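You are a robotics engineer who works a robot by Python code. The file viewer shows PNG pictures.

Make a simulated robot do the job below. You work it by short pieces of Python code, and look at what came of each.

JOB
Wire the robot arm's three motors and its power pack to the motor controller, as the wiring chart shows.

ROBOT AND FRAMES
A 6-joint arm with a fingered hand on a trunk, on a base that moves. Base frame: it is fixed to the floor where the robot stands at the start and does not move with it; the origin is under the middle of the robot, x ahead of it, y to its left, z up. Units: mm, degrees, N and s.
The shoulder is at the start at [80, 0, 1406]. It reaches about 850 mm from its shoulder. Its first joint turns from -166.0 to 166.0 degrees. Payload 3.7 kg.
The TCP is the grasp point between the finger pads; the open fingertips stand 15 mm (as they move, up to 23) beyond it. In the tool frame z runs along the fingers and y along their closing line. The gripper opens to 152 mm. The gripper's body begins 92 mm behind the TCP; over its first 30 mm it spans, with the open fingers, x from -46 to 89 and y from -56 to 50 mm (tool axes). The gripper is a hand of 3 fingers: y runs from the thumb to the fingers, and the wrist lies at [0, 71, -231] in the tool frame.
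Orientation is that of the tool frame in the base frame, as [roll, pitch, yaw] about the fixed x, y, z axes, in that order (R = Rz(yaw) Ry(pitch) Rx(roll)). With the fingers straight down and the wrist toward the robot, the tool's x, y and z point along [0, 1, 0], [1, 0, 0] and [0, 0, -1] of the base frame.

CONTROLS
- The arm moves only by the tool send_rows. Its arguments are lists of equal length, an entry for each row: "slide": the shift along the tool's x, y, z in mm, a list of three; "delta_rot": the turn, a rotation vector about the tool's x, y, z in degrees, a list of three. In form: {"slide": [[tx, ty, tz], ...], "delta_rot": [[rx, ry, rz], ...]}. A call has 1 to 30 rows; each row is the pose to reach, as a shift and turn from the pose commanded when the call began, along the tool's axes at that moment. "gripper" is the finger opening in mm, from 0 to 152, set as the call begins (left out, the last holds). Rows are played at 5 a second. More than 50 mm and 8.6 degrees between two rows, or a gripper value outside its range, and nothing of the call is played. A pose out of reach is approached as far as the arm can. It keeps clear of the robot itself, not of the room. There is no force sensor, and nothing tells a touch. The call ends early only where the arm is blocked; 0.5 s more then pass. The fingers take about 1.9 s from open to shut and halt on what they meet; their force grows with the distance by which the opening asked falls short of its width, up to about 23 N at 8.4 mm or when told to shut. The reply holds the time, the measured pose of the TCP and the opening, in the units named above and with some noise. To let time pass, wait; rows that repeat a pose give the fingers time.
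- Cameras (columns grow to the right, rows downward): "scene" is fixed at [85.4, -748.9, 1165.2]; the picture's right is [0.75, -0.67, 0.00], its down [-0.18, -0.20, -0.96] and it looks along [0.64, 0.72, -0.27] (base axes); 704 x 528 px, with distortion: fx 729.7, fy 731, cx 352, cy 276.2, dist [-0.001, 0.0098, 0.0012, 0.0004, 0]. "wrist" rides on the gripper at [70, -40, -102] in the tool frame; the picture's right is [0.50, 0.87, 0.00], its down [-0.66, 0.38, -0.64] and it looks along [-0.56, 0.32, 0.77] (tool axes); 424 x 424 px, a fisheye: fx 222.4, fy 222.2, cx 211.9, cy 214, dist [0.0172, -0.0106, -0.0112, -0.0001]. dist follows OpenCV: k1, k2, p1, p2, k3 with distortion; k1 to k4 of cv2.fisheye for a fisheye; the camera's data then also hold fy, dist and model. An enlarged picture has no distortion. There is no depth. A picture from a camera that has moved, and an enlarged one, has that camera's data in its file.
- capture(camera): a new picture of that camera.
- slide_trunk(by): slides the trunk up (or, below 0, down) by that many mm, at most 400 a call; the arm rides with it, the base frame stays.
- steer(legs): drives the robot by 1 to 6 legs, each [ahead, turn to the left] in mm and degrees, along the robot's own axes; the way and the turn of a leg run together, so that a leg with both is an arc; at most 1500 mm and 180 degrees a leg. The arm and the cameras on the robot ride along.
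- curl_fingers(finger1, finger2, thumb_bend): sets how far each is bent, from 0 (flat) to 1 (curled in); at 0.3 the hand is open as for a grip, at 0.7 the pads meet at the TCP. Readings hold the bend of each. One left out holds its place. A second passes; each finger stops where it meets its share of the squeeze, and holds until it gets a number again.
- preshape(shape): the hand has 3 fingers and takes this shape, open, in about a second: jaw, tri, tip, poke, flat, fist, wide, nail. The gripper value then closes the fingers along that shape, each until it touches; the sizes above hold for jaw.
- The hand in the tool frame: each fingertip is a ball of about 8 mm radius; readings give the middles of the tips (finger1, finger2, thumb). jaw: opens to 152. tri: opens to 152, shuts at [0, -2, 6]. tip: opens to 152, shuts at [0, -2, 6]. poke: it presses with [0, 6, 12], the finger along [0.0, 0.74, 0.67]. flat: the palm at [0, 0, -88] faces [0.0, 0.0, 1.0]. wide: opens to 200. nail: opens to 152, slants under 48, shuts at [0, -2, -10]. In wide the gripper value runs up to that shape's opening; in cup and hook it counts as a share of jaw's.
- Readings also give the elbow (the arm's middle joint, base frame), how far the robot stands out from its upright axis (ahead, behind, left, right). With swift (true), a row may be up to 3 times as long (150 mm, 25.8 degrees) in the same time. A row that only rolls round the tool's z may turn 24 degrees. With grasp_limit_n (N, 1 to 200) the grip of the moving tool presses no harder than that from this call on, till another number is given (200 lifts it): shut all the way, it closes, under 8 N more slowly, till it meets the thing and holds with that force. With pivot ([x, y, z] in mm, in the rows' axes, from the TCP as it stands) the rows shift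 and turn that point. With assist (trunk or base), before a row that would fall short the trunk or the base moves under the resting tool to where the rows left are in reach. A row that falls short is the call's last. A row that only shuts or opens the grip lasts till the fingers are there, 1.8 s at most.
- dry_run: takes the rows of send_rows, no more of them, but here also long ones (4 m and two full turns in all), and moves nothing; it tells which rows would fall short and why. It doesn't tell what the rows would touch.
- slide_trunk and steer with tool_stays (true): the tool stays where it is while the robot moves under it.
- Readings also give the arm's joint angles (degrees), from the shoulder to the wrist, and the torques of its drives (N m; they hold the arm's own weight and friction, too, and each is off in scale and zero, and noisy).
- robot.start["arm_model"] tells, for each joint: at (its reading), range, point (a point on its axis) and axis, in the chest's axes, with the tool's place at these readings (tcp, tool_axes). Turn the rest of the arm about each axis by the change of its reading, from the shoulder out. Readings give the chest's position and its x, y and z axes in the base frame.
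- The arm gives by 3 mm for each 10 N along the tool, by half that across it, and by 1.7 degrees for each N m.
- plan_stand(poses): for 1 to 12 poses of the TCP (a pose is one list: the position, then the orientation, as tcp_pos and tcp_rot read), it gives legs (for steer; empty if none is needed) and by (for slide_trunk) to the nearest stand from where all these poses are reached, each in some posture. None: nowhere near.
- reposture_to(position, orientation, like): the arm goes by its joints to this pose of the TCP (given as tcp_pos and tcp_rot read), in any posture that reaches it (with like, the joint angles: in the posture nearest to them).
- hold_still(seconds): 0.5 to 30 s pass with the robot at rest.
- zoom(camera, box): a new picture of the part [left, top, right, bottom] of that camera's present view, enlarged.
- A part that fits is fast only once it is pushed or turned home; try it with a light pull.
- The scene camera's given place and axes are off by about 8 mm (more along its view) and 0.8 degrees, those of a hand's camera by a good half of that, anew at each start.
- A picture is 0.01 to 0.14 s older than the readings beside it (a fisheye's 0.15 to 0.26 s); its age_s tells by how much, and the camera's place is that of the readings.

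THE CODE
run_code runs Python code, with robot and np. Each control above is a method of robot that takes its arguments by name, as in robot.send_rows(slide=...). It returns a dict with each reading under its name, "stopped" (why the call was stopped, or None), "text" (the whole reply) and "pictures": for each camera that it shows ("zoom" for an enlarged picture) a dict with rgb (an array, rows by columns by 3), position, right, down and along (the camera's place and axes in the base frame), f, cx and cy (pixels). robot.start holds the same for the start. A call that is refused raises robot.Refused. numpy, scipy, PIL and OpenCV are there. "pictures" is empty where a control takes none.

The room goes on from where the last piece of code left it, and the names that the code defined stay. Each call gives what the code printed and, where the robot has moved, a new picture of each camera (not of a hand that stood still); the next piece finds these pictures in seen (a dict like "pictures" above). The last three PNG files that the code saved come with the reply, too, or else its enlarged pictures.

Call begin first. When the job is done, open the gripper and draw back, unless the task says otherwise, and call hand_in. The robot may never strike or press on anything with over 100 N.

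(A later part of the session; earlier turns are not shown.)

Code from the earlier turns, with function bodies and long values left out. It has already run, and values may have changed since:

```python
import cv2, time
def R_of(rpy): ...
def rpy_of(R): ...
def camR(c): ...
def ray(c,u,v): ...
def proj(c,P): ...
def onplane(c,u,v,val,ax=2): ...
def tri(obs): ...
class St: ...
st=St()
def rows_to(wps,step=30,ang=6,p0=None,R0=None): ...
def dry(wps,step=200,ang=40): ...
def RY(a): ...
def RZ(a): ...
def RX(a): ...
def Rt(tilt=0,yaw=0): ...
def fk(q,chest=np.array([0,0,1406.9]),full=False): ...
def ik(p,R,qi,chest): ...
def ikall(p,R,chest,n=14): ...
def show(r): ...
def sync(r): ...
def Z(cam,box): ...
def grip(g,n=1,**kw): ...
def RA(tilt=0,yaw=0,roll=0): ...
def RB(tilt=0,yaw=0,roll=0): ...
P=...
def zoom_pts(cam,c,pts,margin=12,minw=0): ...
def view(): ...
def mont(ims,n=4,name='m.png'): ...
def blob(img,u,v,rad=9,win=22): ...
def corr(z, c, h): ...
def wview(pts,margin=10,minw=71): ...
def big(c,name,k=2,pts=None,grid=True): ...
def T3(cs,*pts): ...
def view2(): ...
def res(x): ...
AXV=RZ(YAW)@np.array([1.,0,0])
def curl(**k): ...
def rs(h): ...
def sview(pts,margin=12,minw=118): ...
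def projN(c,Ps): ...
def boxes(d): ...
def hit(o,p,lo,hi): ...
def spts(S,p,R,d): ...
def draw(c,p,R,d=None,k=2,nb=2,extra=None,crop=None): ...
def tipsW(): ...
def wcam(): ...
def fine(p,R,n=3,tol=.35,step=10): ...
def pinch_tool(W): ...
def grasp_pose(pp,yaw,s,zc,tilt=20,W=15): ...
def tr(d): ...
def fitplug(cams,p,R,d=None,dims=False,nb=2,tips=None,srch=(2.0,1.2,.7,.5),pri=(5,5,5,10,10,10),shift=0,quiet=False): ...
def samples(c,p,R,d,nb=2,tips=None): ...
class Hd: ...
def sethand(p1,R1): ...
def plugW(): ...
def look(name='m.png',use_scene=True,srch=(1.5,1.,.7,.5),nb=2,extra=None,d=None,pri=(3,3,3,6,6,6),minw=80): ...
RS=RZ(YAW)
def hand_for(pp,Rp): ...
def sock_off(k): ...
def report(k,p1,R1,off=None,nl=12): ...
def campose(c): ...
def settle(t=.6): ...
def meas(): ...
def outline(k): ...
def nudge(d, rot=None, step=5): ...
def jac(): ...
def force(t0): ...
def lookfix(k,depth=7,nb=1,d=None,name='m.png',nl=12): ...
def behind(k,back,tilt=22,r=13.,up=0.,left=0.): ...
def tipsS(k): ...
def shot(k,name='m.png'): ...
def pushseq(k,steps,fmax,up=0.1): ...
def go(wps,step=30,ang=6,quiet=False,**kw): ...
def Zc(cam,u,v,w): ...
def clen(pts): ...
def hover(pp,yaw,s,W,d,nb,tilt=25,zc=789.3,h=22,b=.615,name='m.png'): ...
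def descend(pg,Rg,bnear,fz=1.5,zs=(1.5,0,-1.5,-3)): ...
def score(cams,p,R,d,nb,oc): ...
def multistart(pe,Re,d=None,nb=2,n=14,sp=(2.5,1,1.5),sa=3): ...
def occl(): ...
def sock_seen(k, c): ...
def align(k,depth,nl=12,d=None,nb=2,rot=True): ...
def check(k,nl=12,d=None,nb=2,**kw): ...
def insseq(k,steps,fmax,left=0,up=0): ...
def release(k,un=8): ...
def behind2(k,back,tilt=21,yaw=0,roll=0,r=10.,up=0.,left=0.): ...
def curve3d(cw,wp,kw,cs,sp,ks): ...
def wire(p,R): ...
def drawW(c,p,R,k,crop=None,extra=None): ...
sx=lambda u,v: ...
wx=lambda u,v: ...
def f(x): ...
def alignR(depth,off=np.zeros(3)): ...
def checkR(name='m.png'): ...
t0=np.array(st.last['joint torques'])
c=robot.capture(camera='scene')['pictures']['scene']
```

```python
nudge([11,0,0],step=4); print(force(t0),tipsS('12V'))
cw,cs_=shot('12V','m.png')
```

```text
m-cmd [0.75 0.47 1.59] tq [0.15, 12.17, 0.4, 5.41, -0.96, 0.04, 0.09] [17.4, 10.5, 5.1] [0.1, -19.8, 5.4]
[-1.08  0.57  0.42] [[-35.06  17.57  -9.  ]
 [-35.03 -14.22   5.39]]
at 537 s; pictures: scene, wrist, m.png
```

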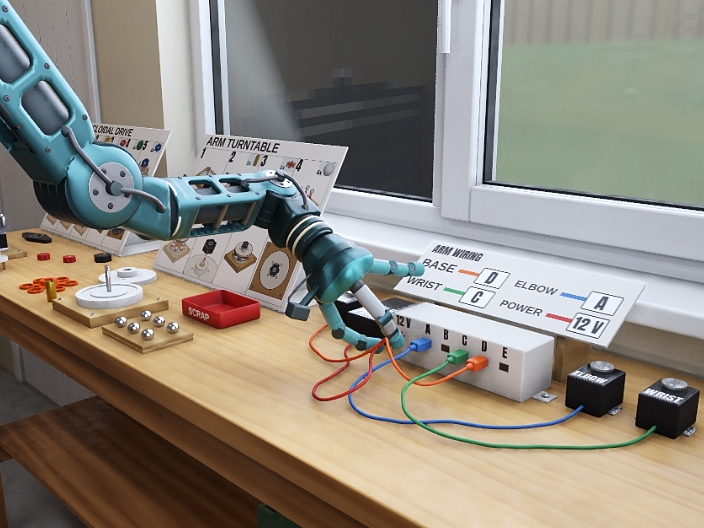

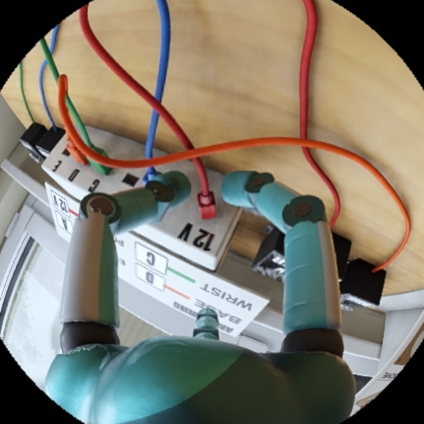

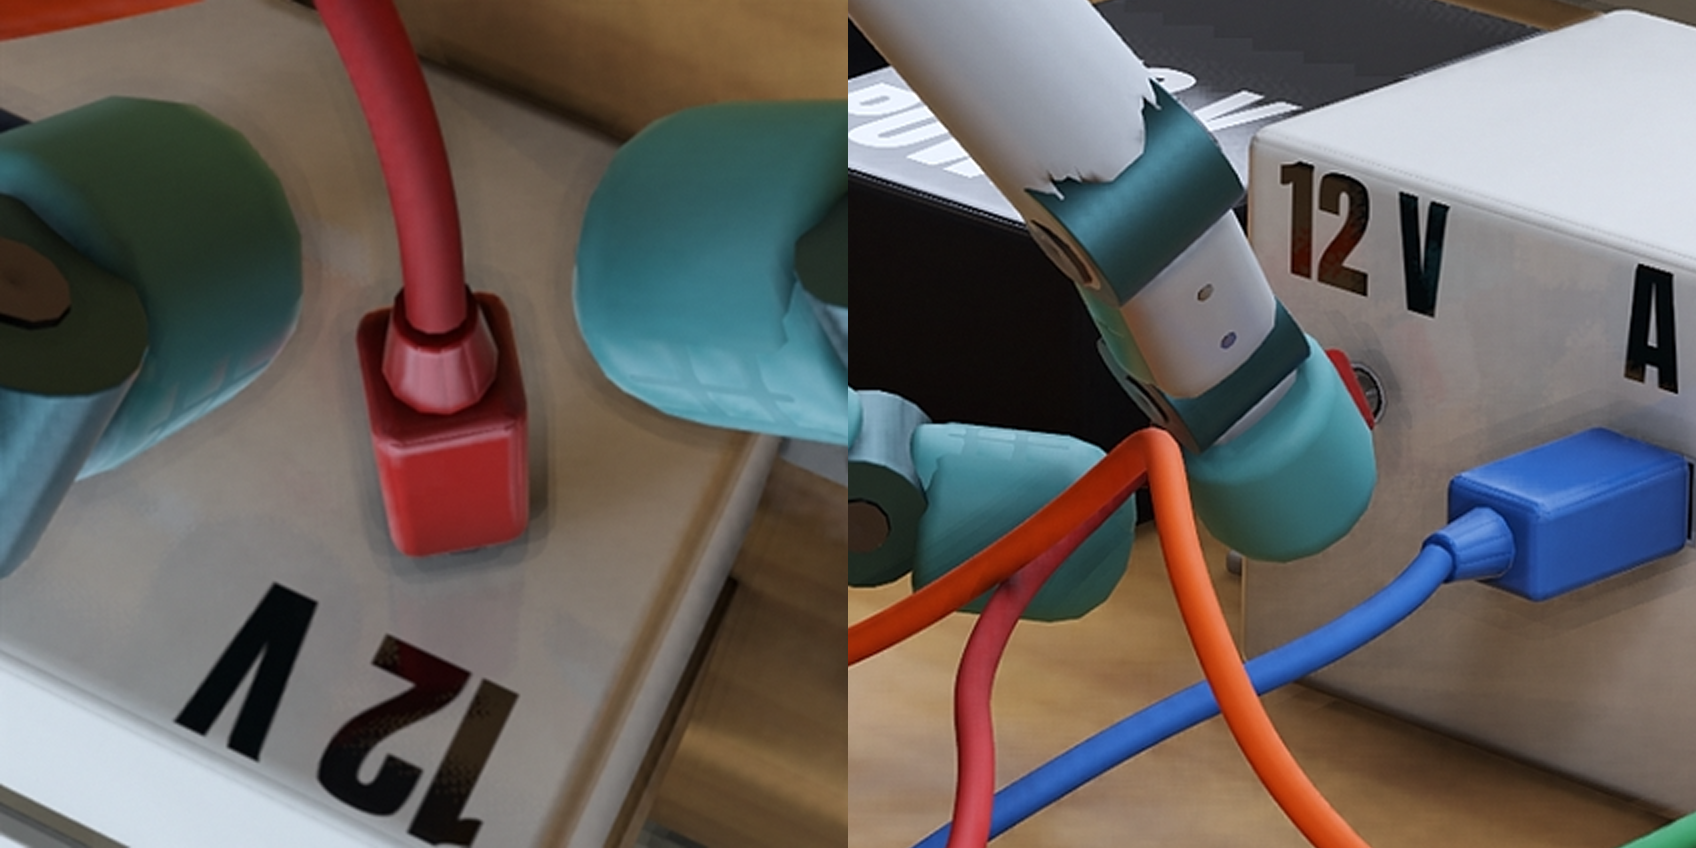

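```python
def ov(k,name='m.png',extra=()):
    cw=wview([P[k]-AXV*20],minw=90); a=big(cw,None,2).copy()
    T=tipsW()[[0,2]]
    for q in list(T)+[T.mean(0)]:
        u=(projN(cw,[q])[0]*2).astype(int); cv2.circle(a,tuple(int(x) for x in u),5,(255,255,0),2)
    for d in (0,10,20,28,35):
        u=(projN(cw,[P[k]-AXV*d])[0]*2).astype(int); cv2.circle(a,tuple(int(x) for x in u),4,(0,255,0),2); cv2.putText(a,str(d),(int(u[0])+8,int(u[1])),0,.6,(255,255,255),1)
    for q in extra:
        u=(projN(cw,[q])[0]*2).astype(int); cv2.circle(a,tuple(int(x) for x in u),3,(255,0,255),2)
    mont([a],1,name); return cw
cw=ov('12V')
print(RS.T@(cw['position']-P['12V']))
```

```text
[-154.35   29.96   54.54]
at 537 s; pictures: m.png
```

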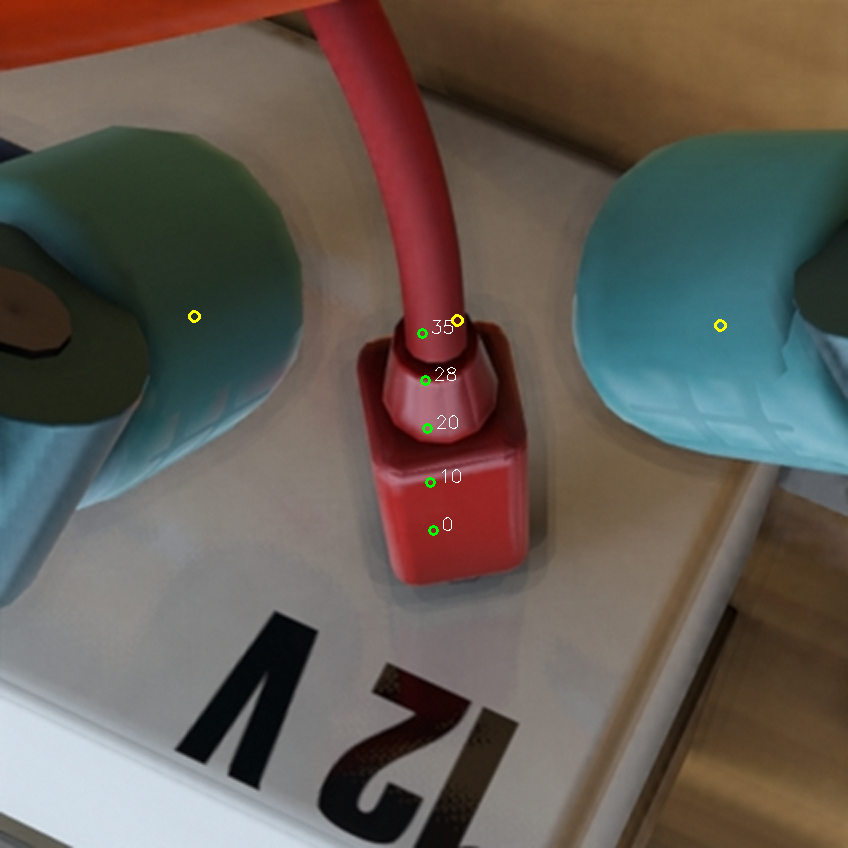

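```python
nudge([3.5,1.0,3.0],step=2); print(force(t0),tipsS('12V'))
curl(finger1=.66,thumb_bend=.66); settle(.5); print(force(t0),tipsS('12V'))
ov('12V','o.png'); cw,cs_=shot('12V','m.png')
```

```text
m-cmd [ 1.55 -0.3   1.91] tq [0.12, 12.3, -0.09, 5.6, -0.96, -0.01, 0.13] [17.4, 10.5, 5.1] [0.1, -19.8, 5.4]
[-1.41  0.72  1.03] [[-30.78  17.77  -5.69]
 [-30.71 -14.     8.75]]
{'finger1': 0.66, 'thumb_bend': 0.66} [0.66, 0.0, 0.65] [[13.7, 8.5, 6.2], [-102.0, 60.3, -15.8], [0.3, -15.6, 5.7]] 13.5
[ 1.08 -1.04 -0.81] [[-28.43  14.56  -4.23]
 [-28.99 -10.33   7.63]]
at 540 s; pictures: scene, wrist, o.png, m.png
```

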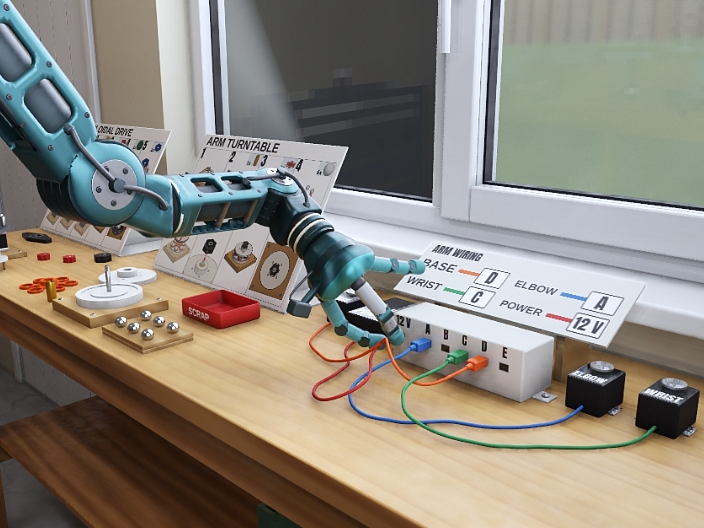

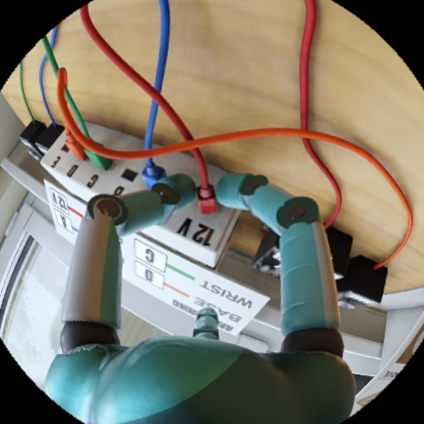

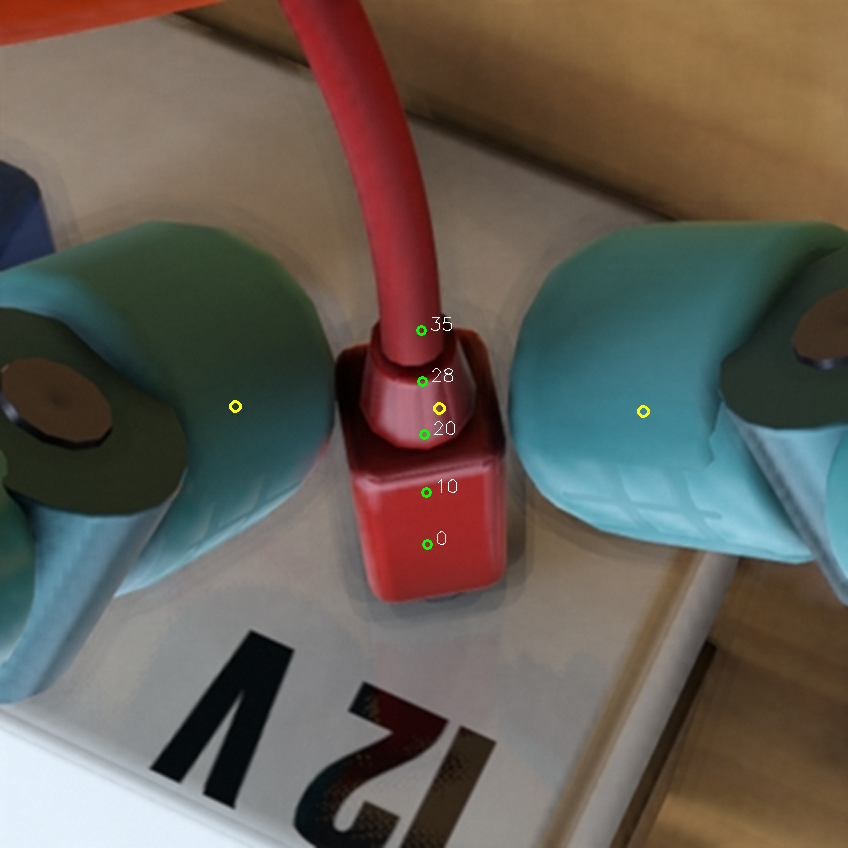

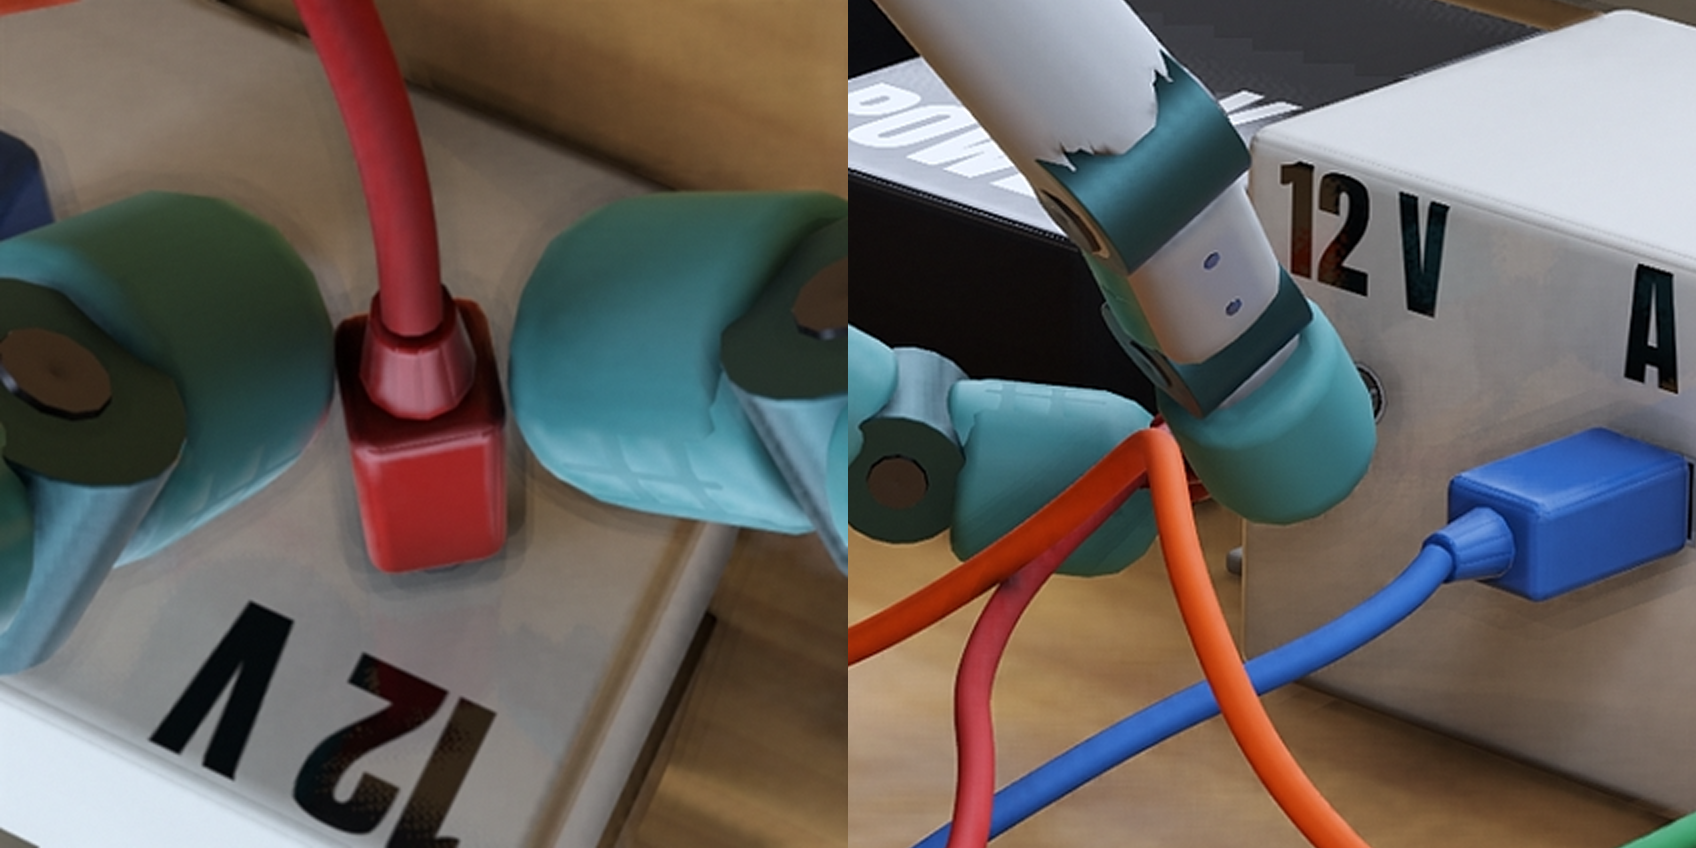

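```python
curl(finger1=.68,thumb_bend=.68); settle(.5); print(force(t0),tipsS('12V'))
ov('12V','o.png')
curl(finger1=.71,thumb_bend=.71); settle(.5); print(force(t0),tipsS('12V'))
cw,cs_=shot('12V','m.png')
```

```text
{'finger1': 0.68, 'thumb_bend': 0.68} [0.67, 0.0, 0.67] [[11.1, 7.0, 7.1], [-102.0, 60.3, -15.8], [-0.3, -13.4, 5.4]] 7.8
[1.17 0.52 1.93] [[-27.93  11.66  -4.07]
 [-29.31  -8.05   7.49]]
{'finger1': 0.71, 'thumb_bend': 0.71} [0.65, 0.0, 0.7] [[14.3, 8.5, 8.4], [-102.0, 60.3, -15.8], [-0.3, -8.1, 6.9]] 7.4
[ 2.89  3.37 -0.41] [[-30.11  11.34  -6.79]
 [-26.19  -7.03   6.46]]
at 543 s; pictures: scene, wrist, o.png, m.png
```

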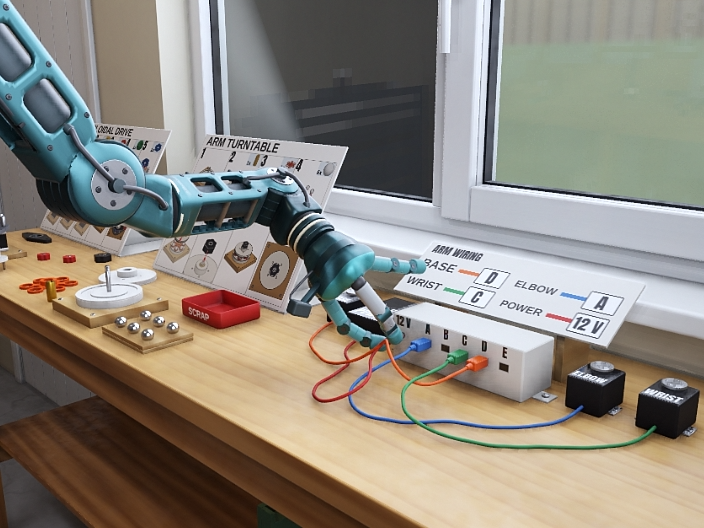

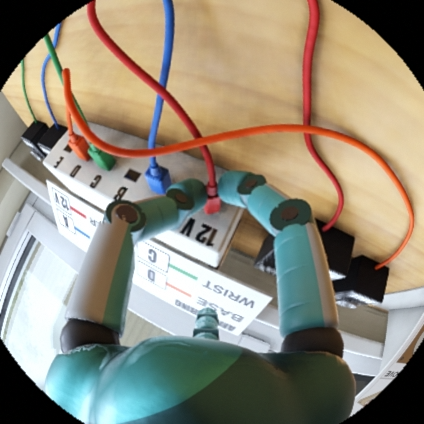

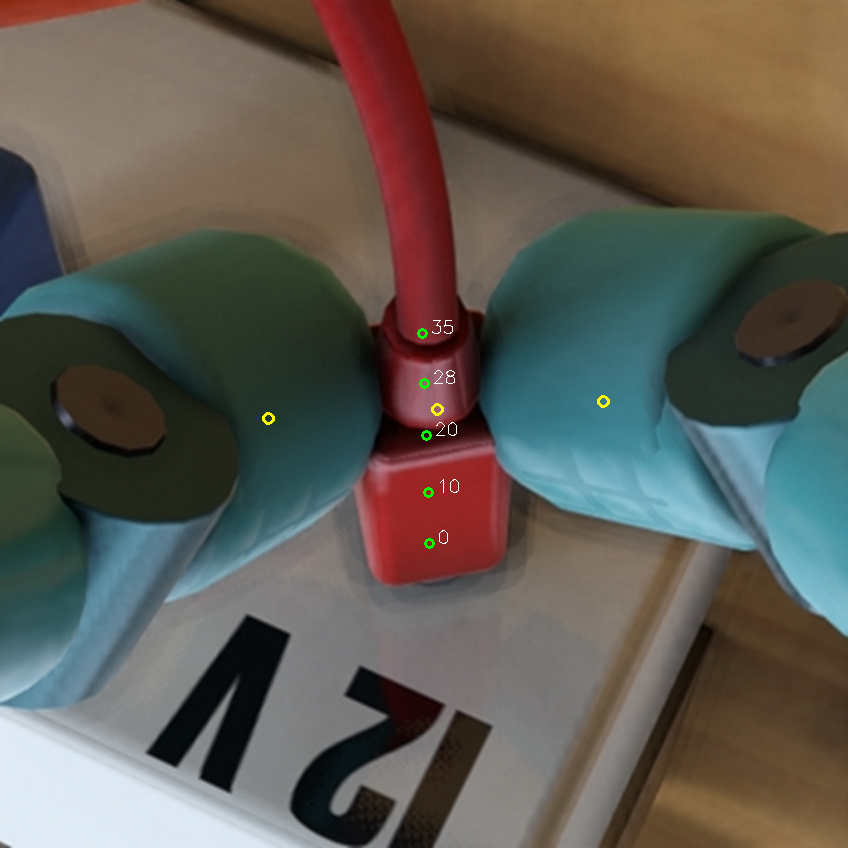

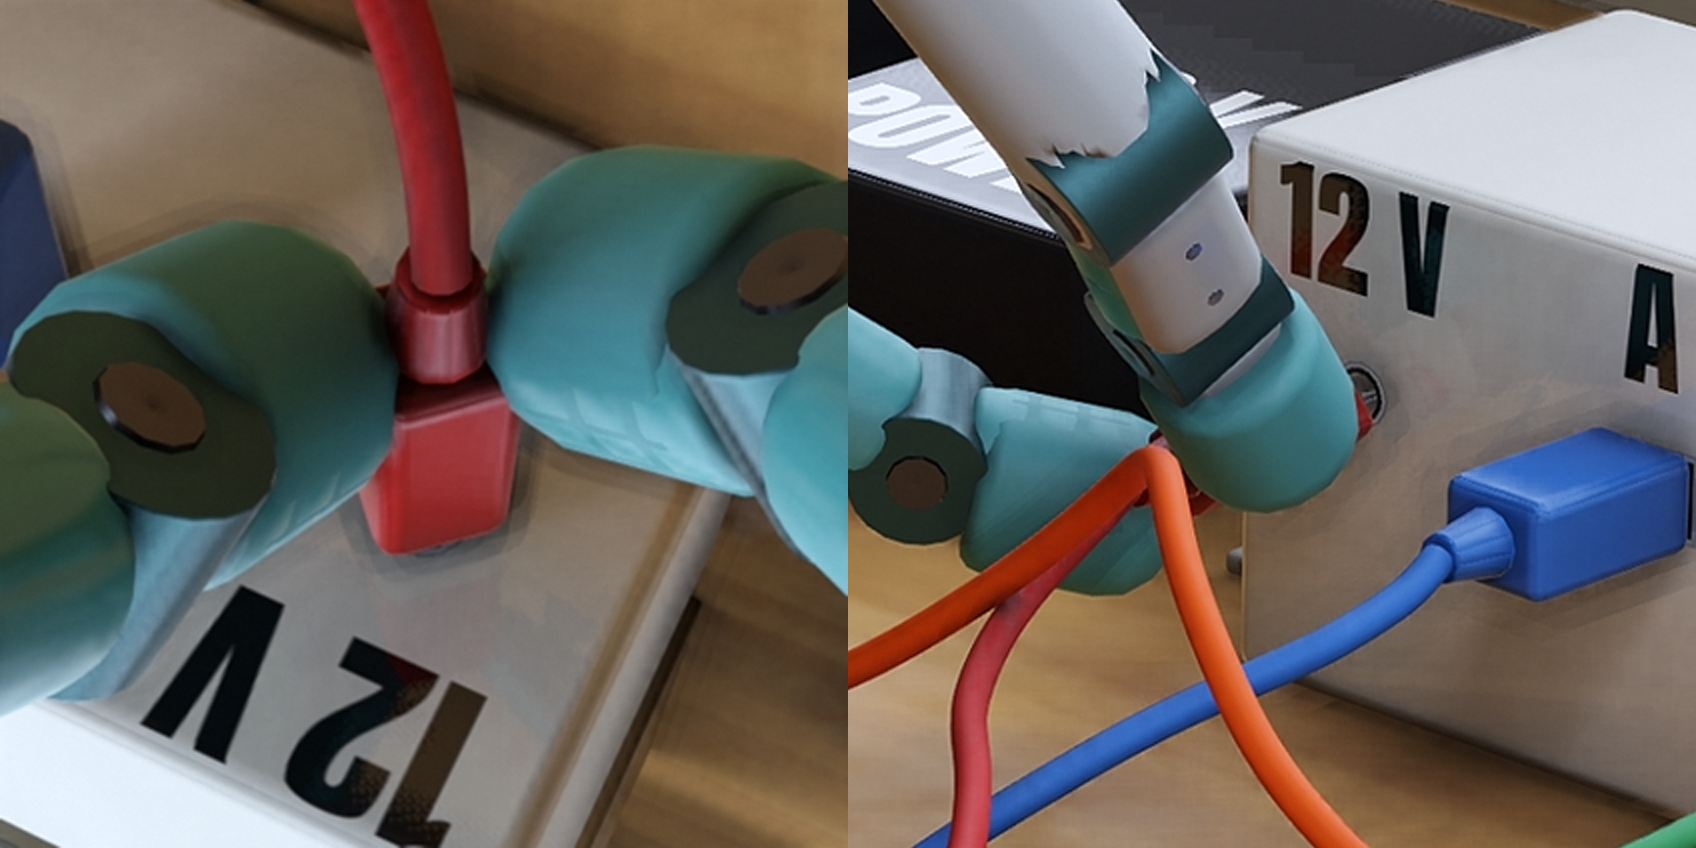

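```python
curl(finger1=.71,thumb_bend=.69); settle(.5); print(force(t0),tipsS('12V'))
insseq('12V',[2,2],9)
```

```text
{'finger1': 0.71, 'thumb_bend': 0.69} [0.67, 0.0, 0.69] [[11.3, 5.6, 7.7], [-102.0, 60.3, -15.8], [0.1, -13.5, 8.8]] 7.7
[ 1.76  0.81 -0.87] [[-27.51  11.88  -4.38]
 [-27.19  -7.89   6.61]]
m-cmd [-2.05 -1.79  1.93] tq [-1.16, 14.69, -0.07, 5.65, -0.6, 0.89, 0.24] [12.9, 7.7, 8.4] [-0.1, -9.8, 6.2]
F [ 4.14  1.86 -0.77] [-28.62  11.35  -5.26 -27.44  -6.98   6.68]
m-cmd [-2.89 -2.16  1.64] tq [-1.55, 15.68, 0.16, 6.16, -0.6, 1.53, 0.41] [12.9, 7.7, 8.4] [-0.1, -9.8, 6.2]
F [ 6.76  2.   -1.32] [-27.47  10.99  -5.55 -26.31  -7.35   6.39]
at 547 s; pictures: scene, wrist, a.png
```

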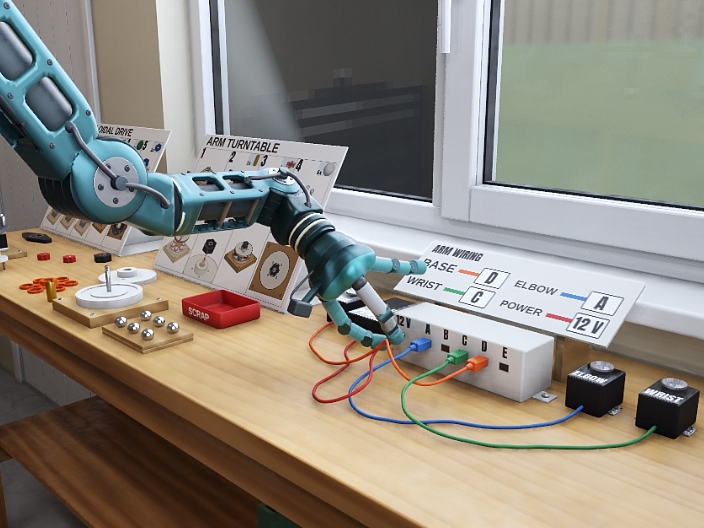

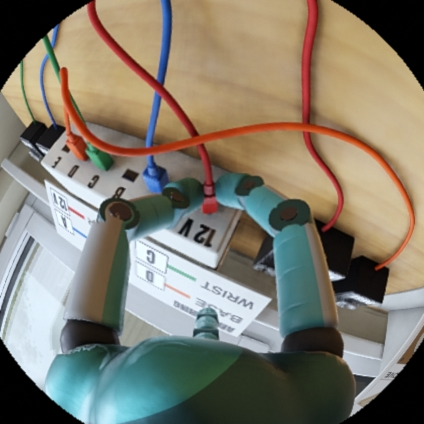

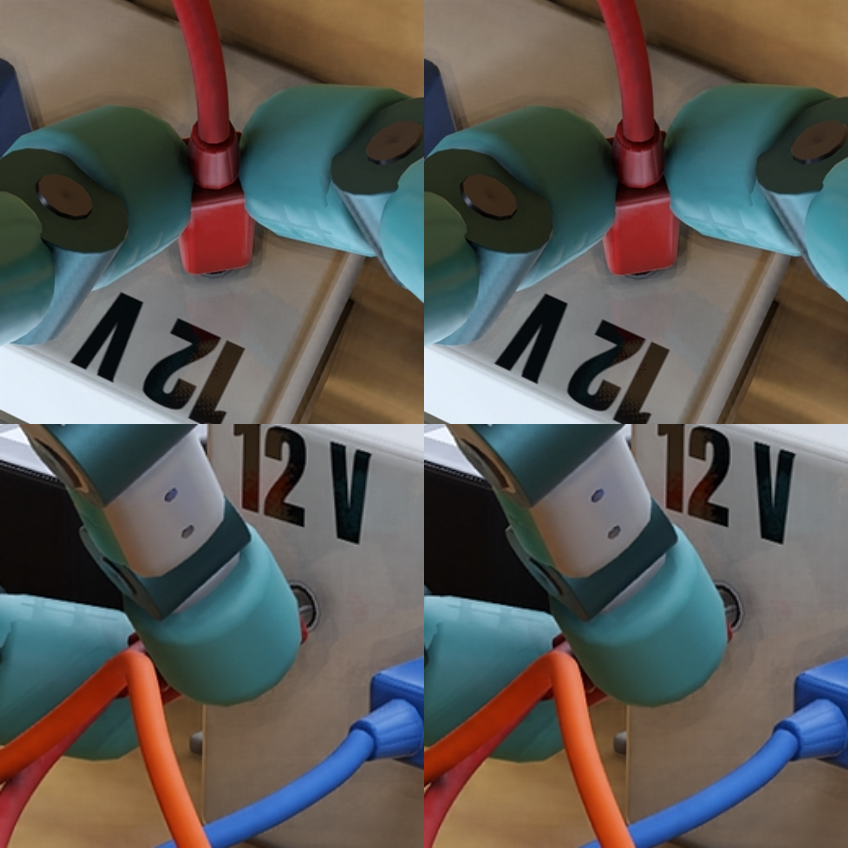

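```python
ov('12V','o.png'); cw,cs_=shot('12V','m.png')
a=big(cs_,None,2).copy()
for d in (0,3.5,10,20,28,35):
    u=(projN(cs_,[P['12V']-AXV*d])[0]*2).astype(int); cv2.circle(a,tuple(int(x) for x in u),4,(0,255,0),2); cv2.putText(a,str(d),(int(u[0])+8,int(u[1])),0,.6,(255,255,255),1)
mont([a],1,'s.png')
```

```text
at 547 s; pictures: o.png, m.png, s.png
```

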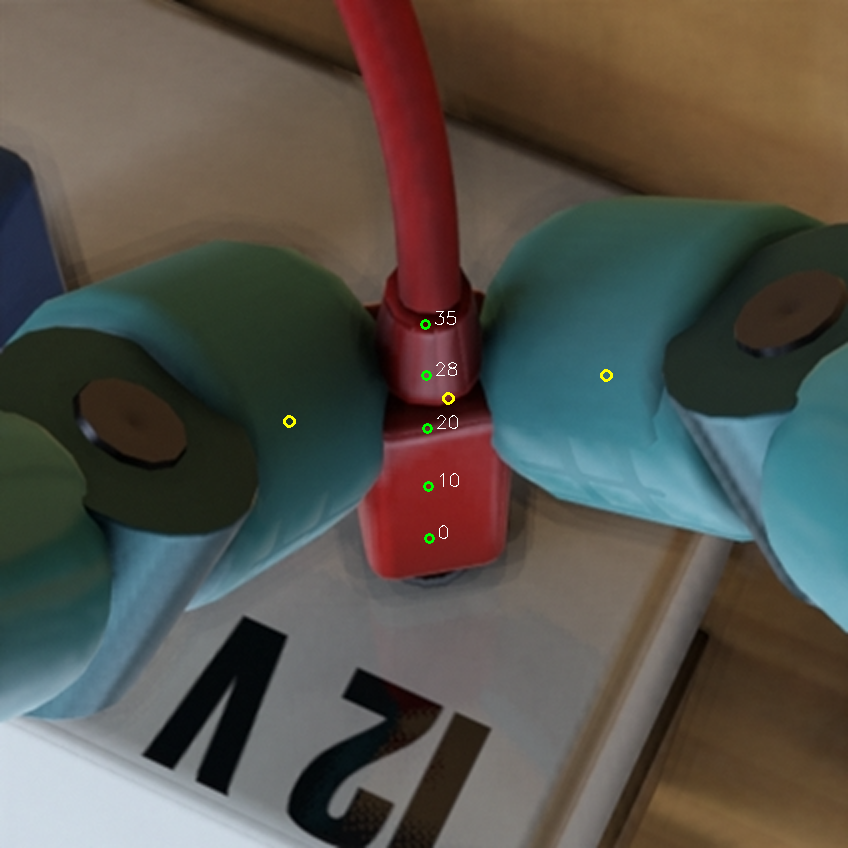

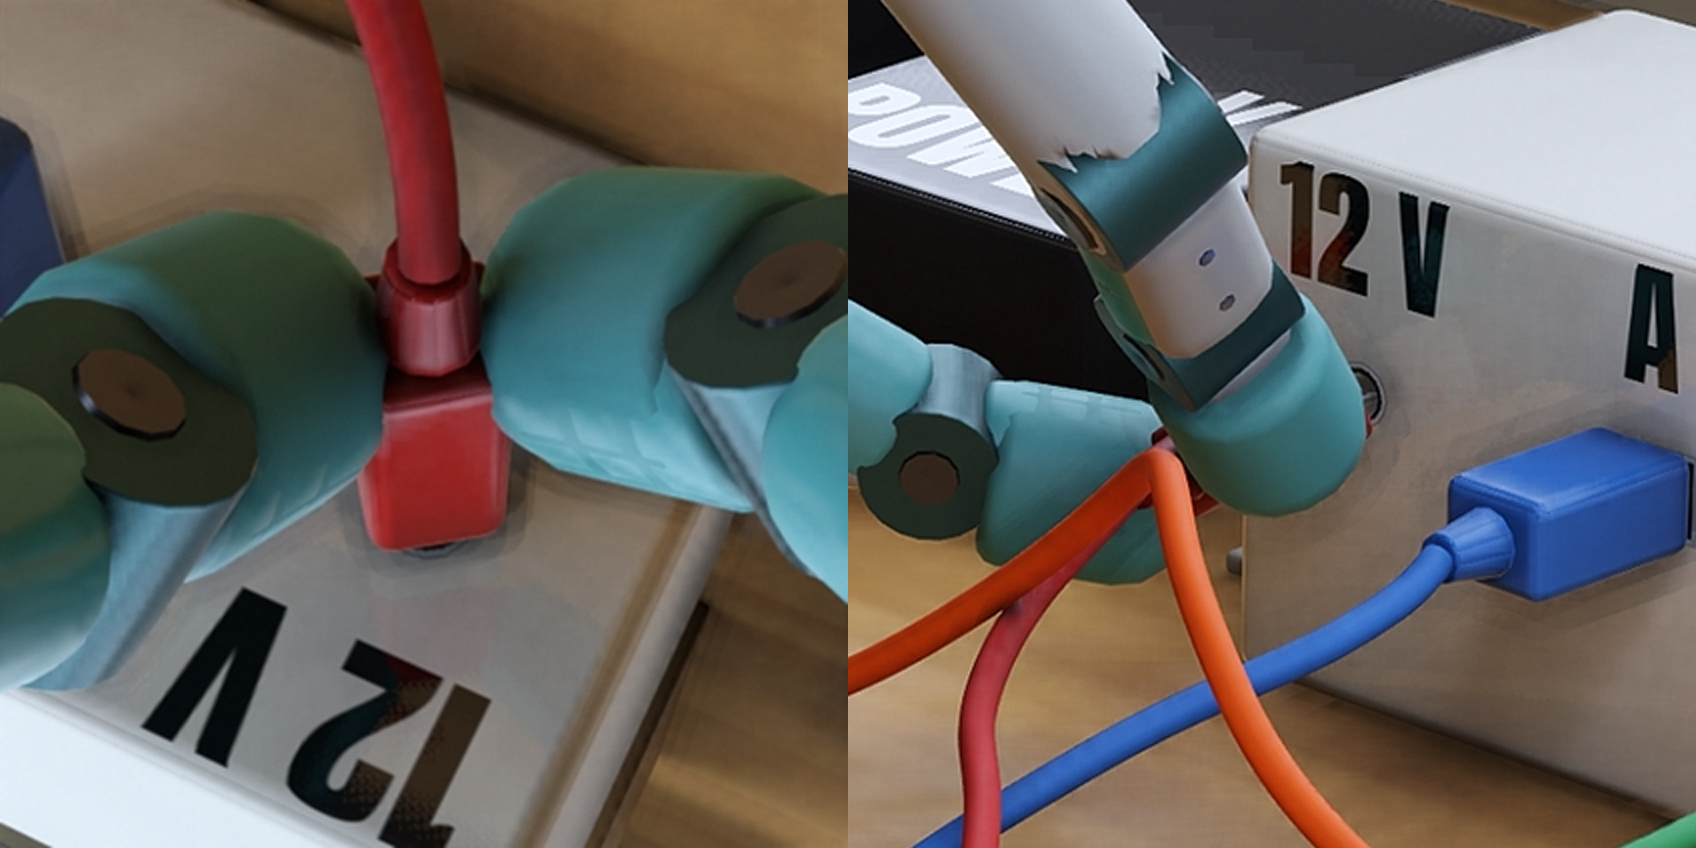

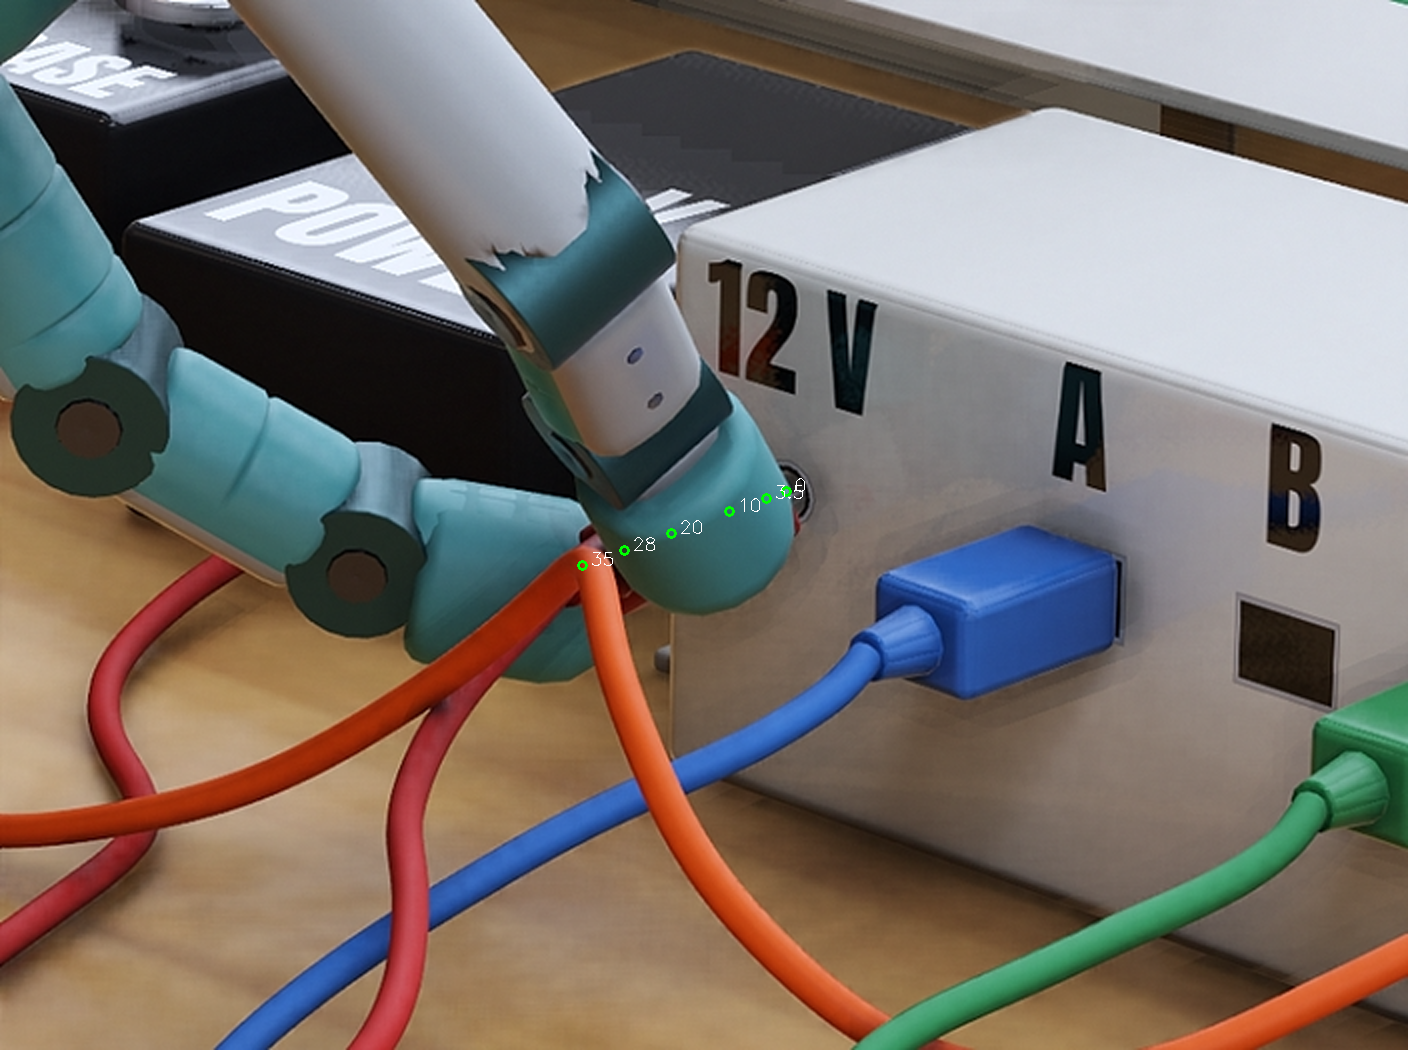

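```python
insseq('12V',[1.2,2,2],12.5,left=-1.2,up=1.6)
```

```text
m-cmd [-3.9  -1.43  2.02] tq [-1.32, 15.95, 0.37, 6.55, -0.77, 1.63, 0.5] [12.5, 7.4, 8.2] [0.1, -9.5, 5.3]
F [ 6.94  1.53 -0.7 ] [-27.25  10.23  -3.12 -26.54  -7.16   8.92]
m-cmd [-4.53 -2.3   0.58] tq [-1.7, 16.64, 0.54, 6.84, -0.84, 1.99, 0.66] [13.9, 8.2, 7.9] [0.1, -9.5, 5.3]
F [ 8.37  1.85 -0.78] [-26.76  10.52  -5.27 -25.18  -8.04   7.53]
m-cmd [-5.37 -2.88  1.1 ] tq [-1.66, 17.84, 0.2, 7.39, -0.81, 2.4, 0.81] [13.9, 8.2, 7.9] [0.3, -7.8, 4.8]
F [10.77  1.32 -0.87] [-25.6    9.95  -4.74 -23.68  -6.88   8.07]
at 551 s; pictures: scene, wrist, a.png
```

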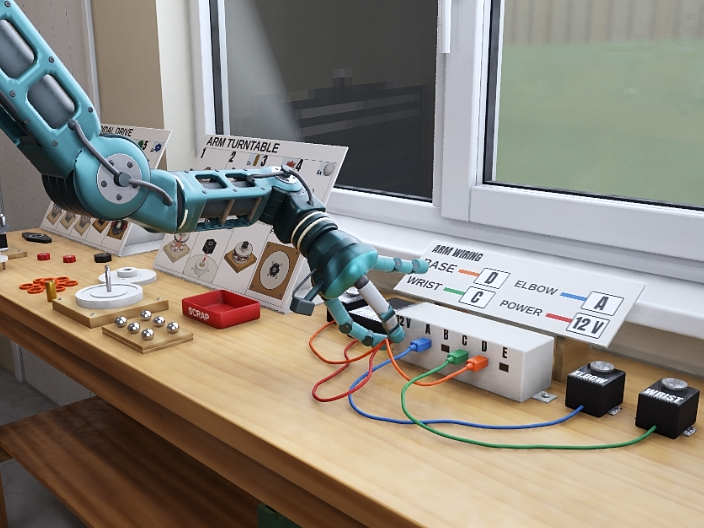

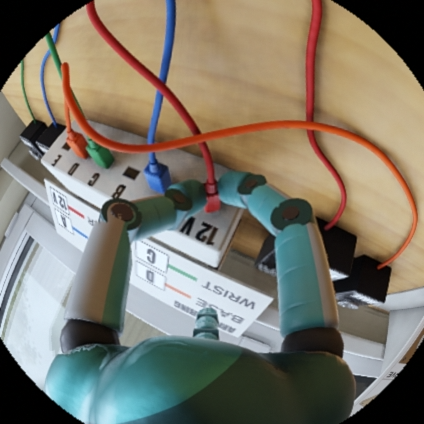

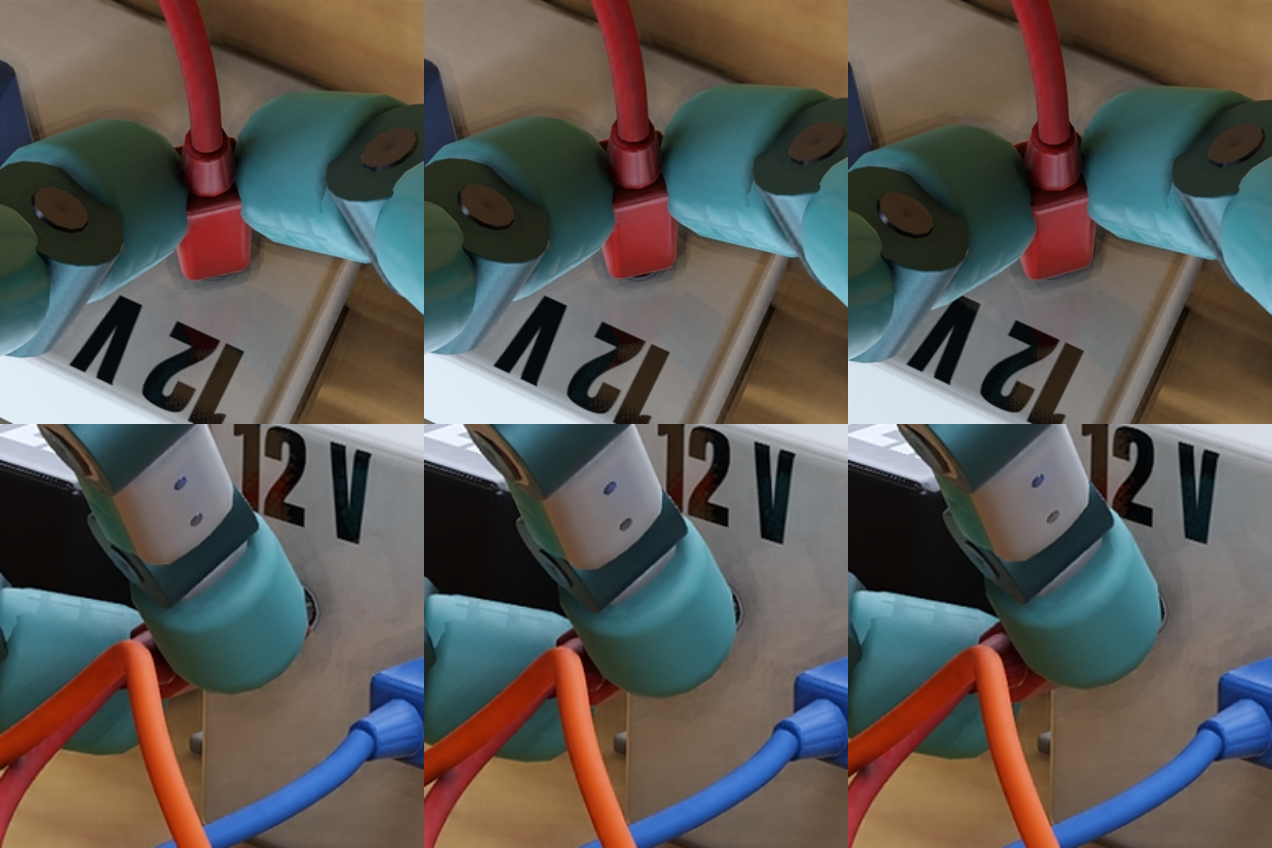

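```python
insseq('12V',[2,2],14,left=0,up=-.6)
```

```text
m-cmd [-4.46 -1.68  0.37] tq [-1.53, 16.88, 0.27, 6.56, -0.75, 1.9, 0.63] [14.4, 7.8, 7.8] [0.3, -7.8, 4.8]
F [ 9.01  1.4  -1.32] [-23.28  10.98  -6.21 -20.75  -5.68   6.72]
m-cmd [-6.02 -2.13  1.72] tq [-2.12, 17.12, 0.07, 6.8, -0.73, 2.28, 0.66] [14.4, 7.8, 7.8] [0.3, -7.8, 4.8]
F [ 9.92  2.25 -1.59] [-22.87  10.5   -4.87 -20.33  -6.13   8.09]
at 554 s; pictures: scene, wrist, a.png
```

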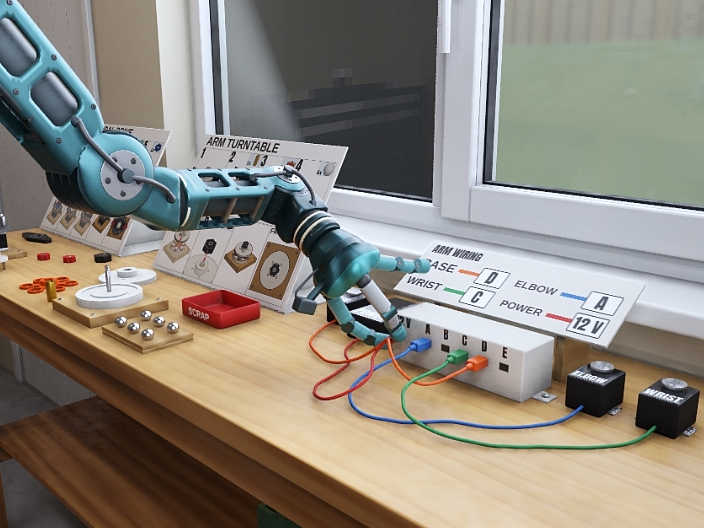

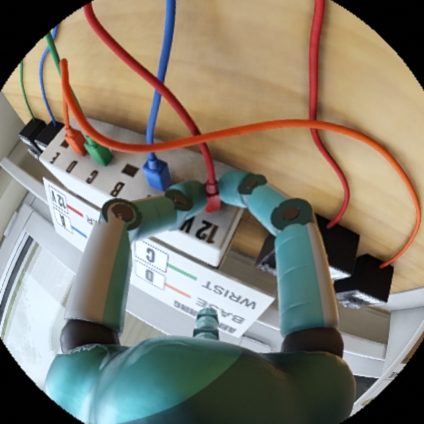

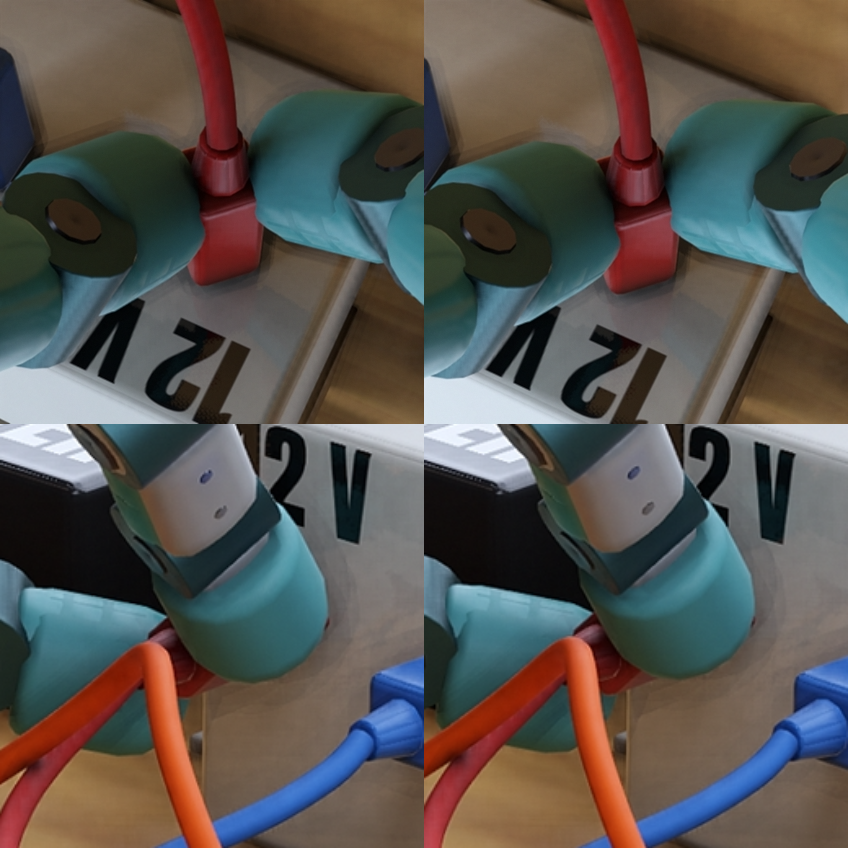

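```python
insseq('12V',[2,2,2],13.5,left=-1.0,up=-.6)
```

```text
m-cmd [-7.29 -1.27  2.83] tq [-1.39, 18.03, 0.73, 7.11, -0.78, 2.58, 0.88] [15.0, 9.6, 8.8] [-0.2, -7.1, 4.8]
F [12.6   0.35 -2.5 ] [-21.34  11.76  -5.79 -18.89  -5.79   8.77]
m-cmd [-6.64 -1.6   3.3 ] tq [-2.24, 18.98, 0.43, 7.66, -0.53, 2.96, 0.96] [15.0, 9.6, 8.8] [-0.6, -7.5, 4.5]
F [13.95  1.71 -2.1 ] [-18.72  11.43  -5.32 -16.27  -6.47   9.78]
at 556 s; pictures: scene, wrist, a.png
```

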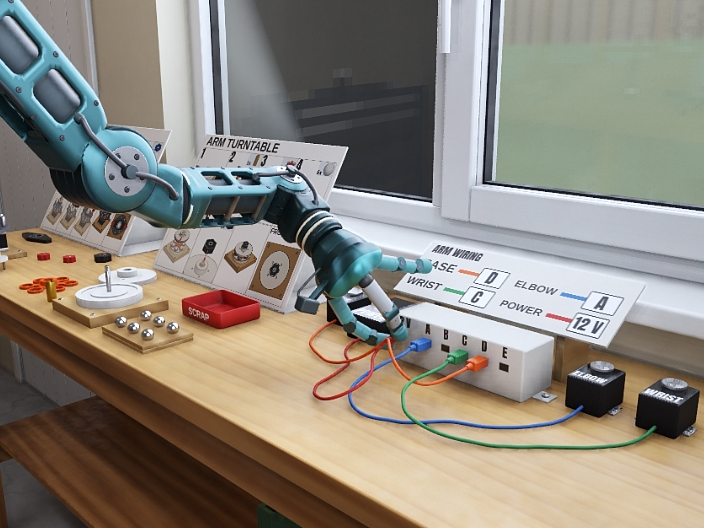

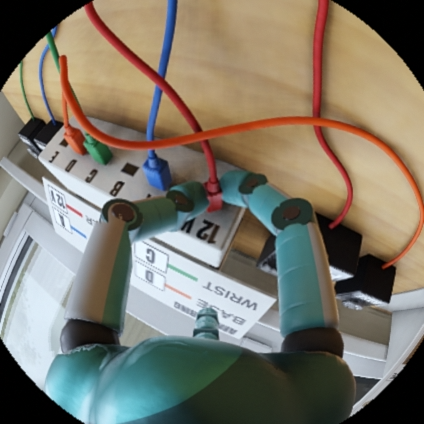

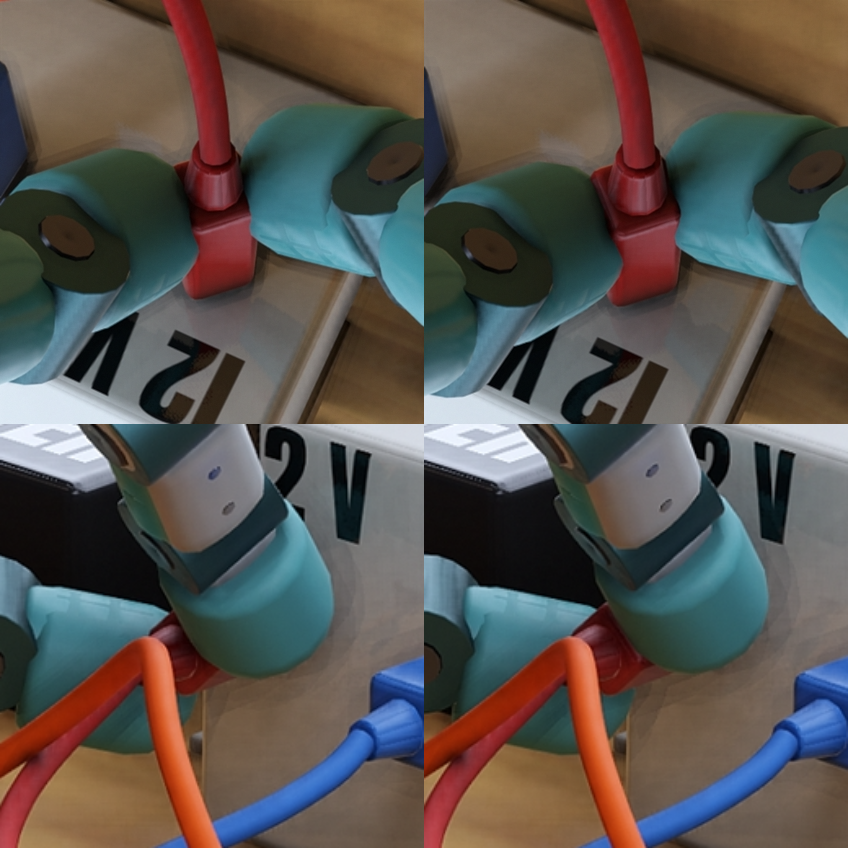

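```python
nudge([-7,0,-1.0],step=1.5); print('F',force(t0),tipsS('12V').ravel())
shot('12V','m.png')
nudge([-3,0,0],step=1.5); print('F',force(t0),tipsS('12V').ravel())
shot('12V','o.png')
```

```text
m-cmd [-1.19 -1.76  3.24] tq [-1.13, 13.38, 0.59, 4.95, -0.35, 0.63, 0.03] [15.0, 9.6, 8.8] [-0.2, -6.5, 3.2]
F [ 2.91  2.05 -2.08] [-20.11  11.28  -6.4  -18.24  -5.15   9.36]
m-cmd [ 2.01 -1.87  2.79] tq [-1.26, 11.46, 0.43, 4.0, -0.06, -0.11, -0.32] [15.0, 9.6, 8.8] [-0.2, -6.5, 3.2]
F [-0.81  3.14 -2.26] [-19.82  11.12  -6.89 -18.02  -5.26   8.92]
at 559 s; pictures: scene, wrist, m.png, o.png
```

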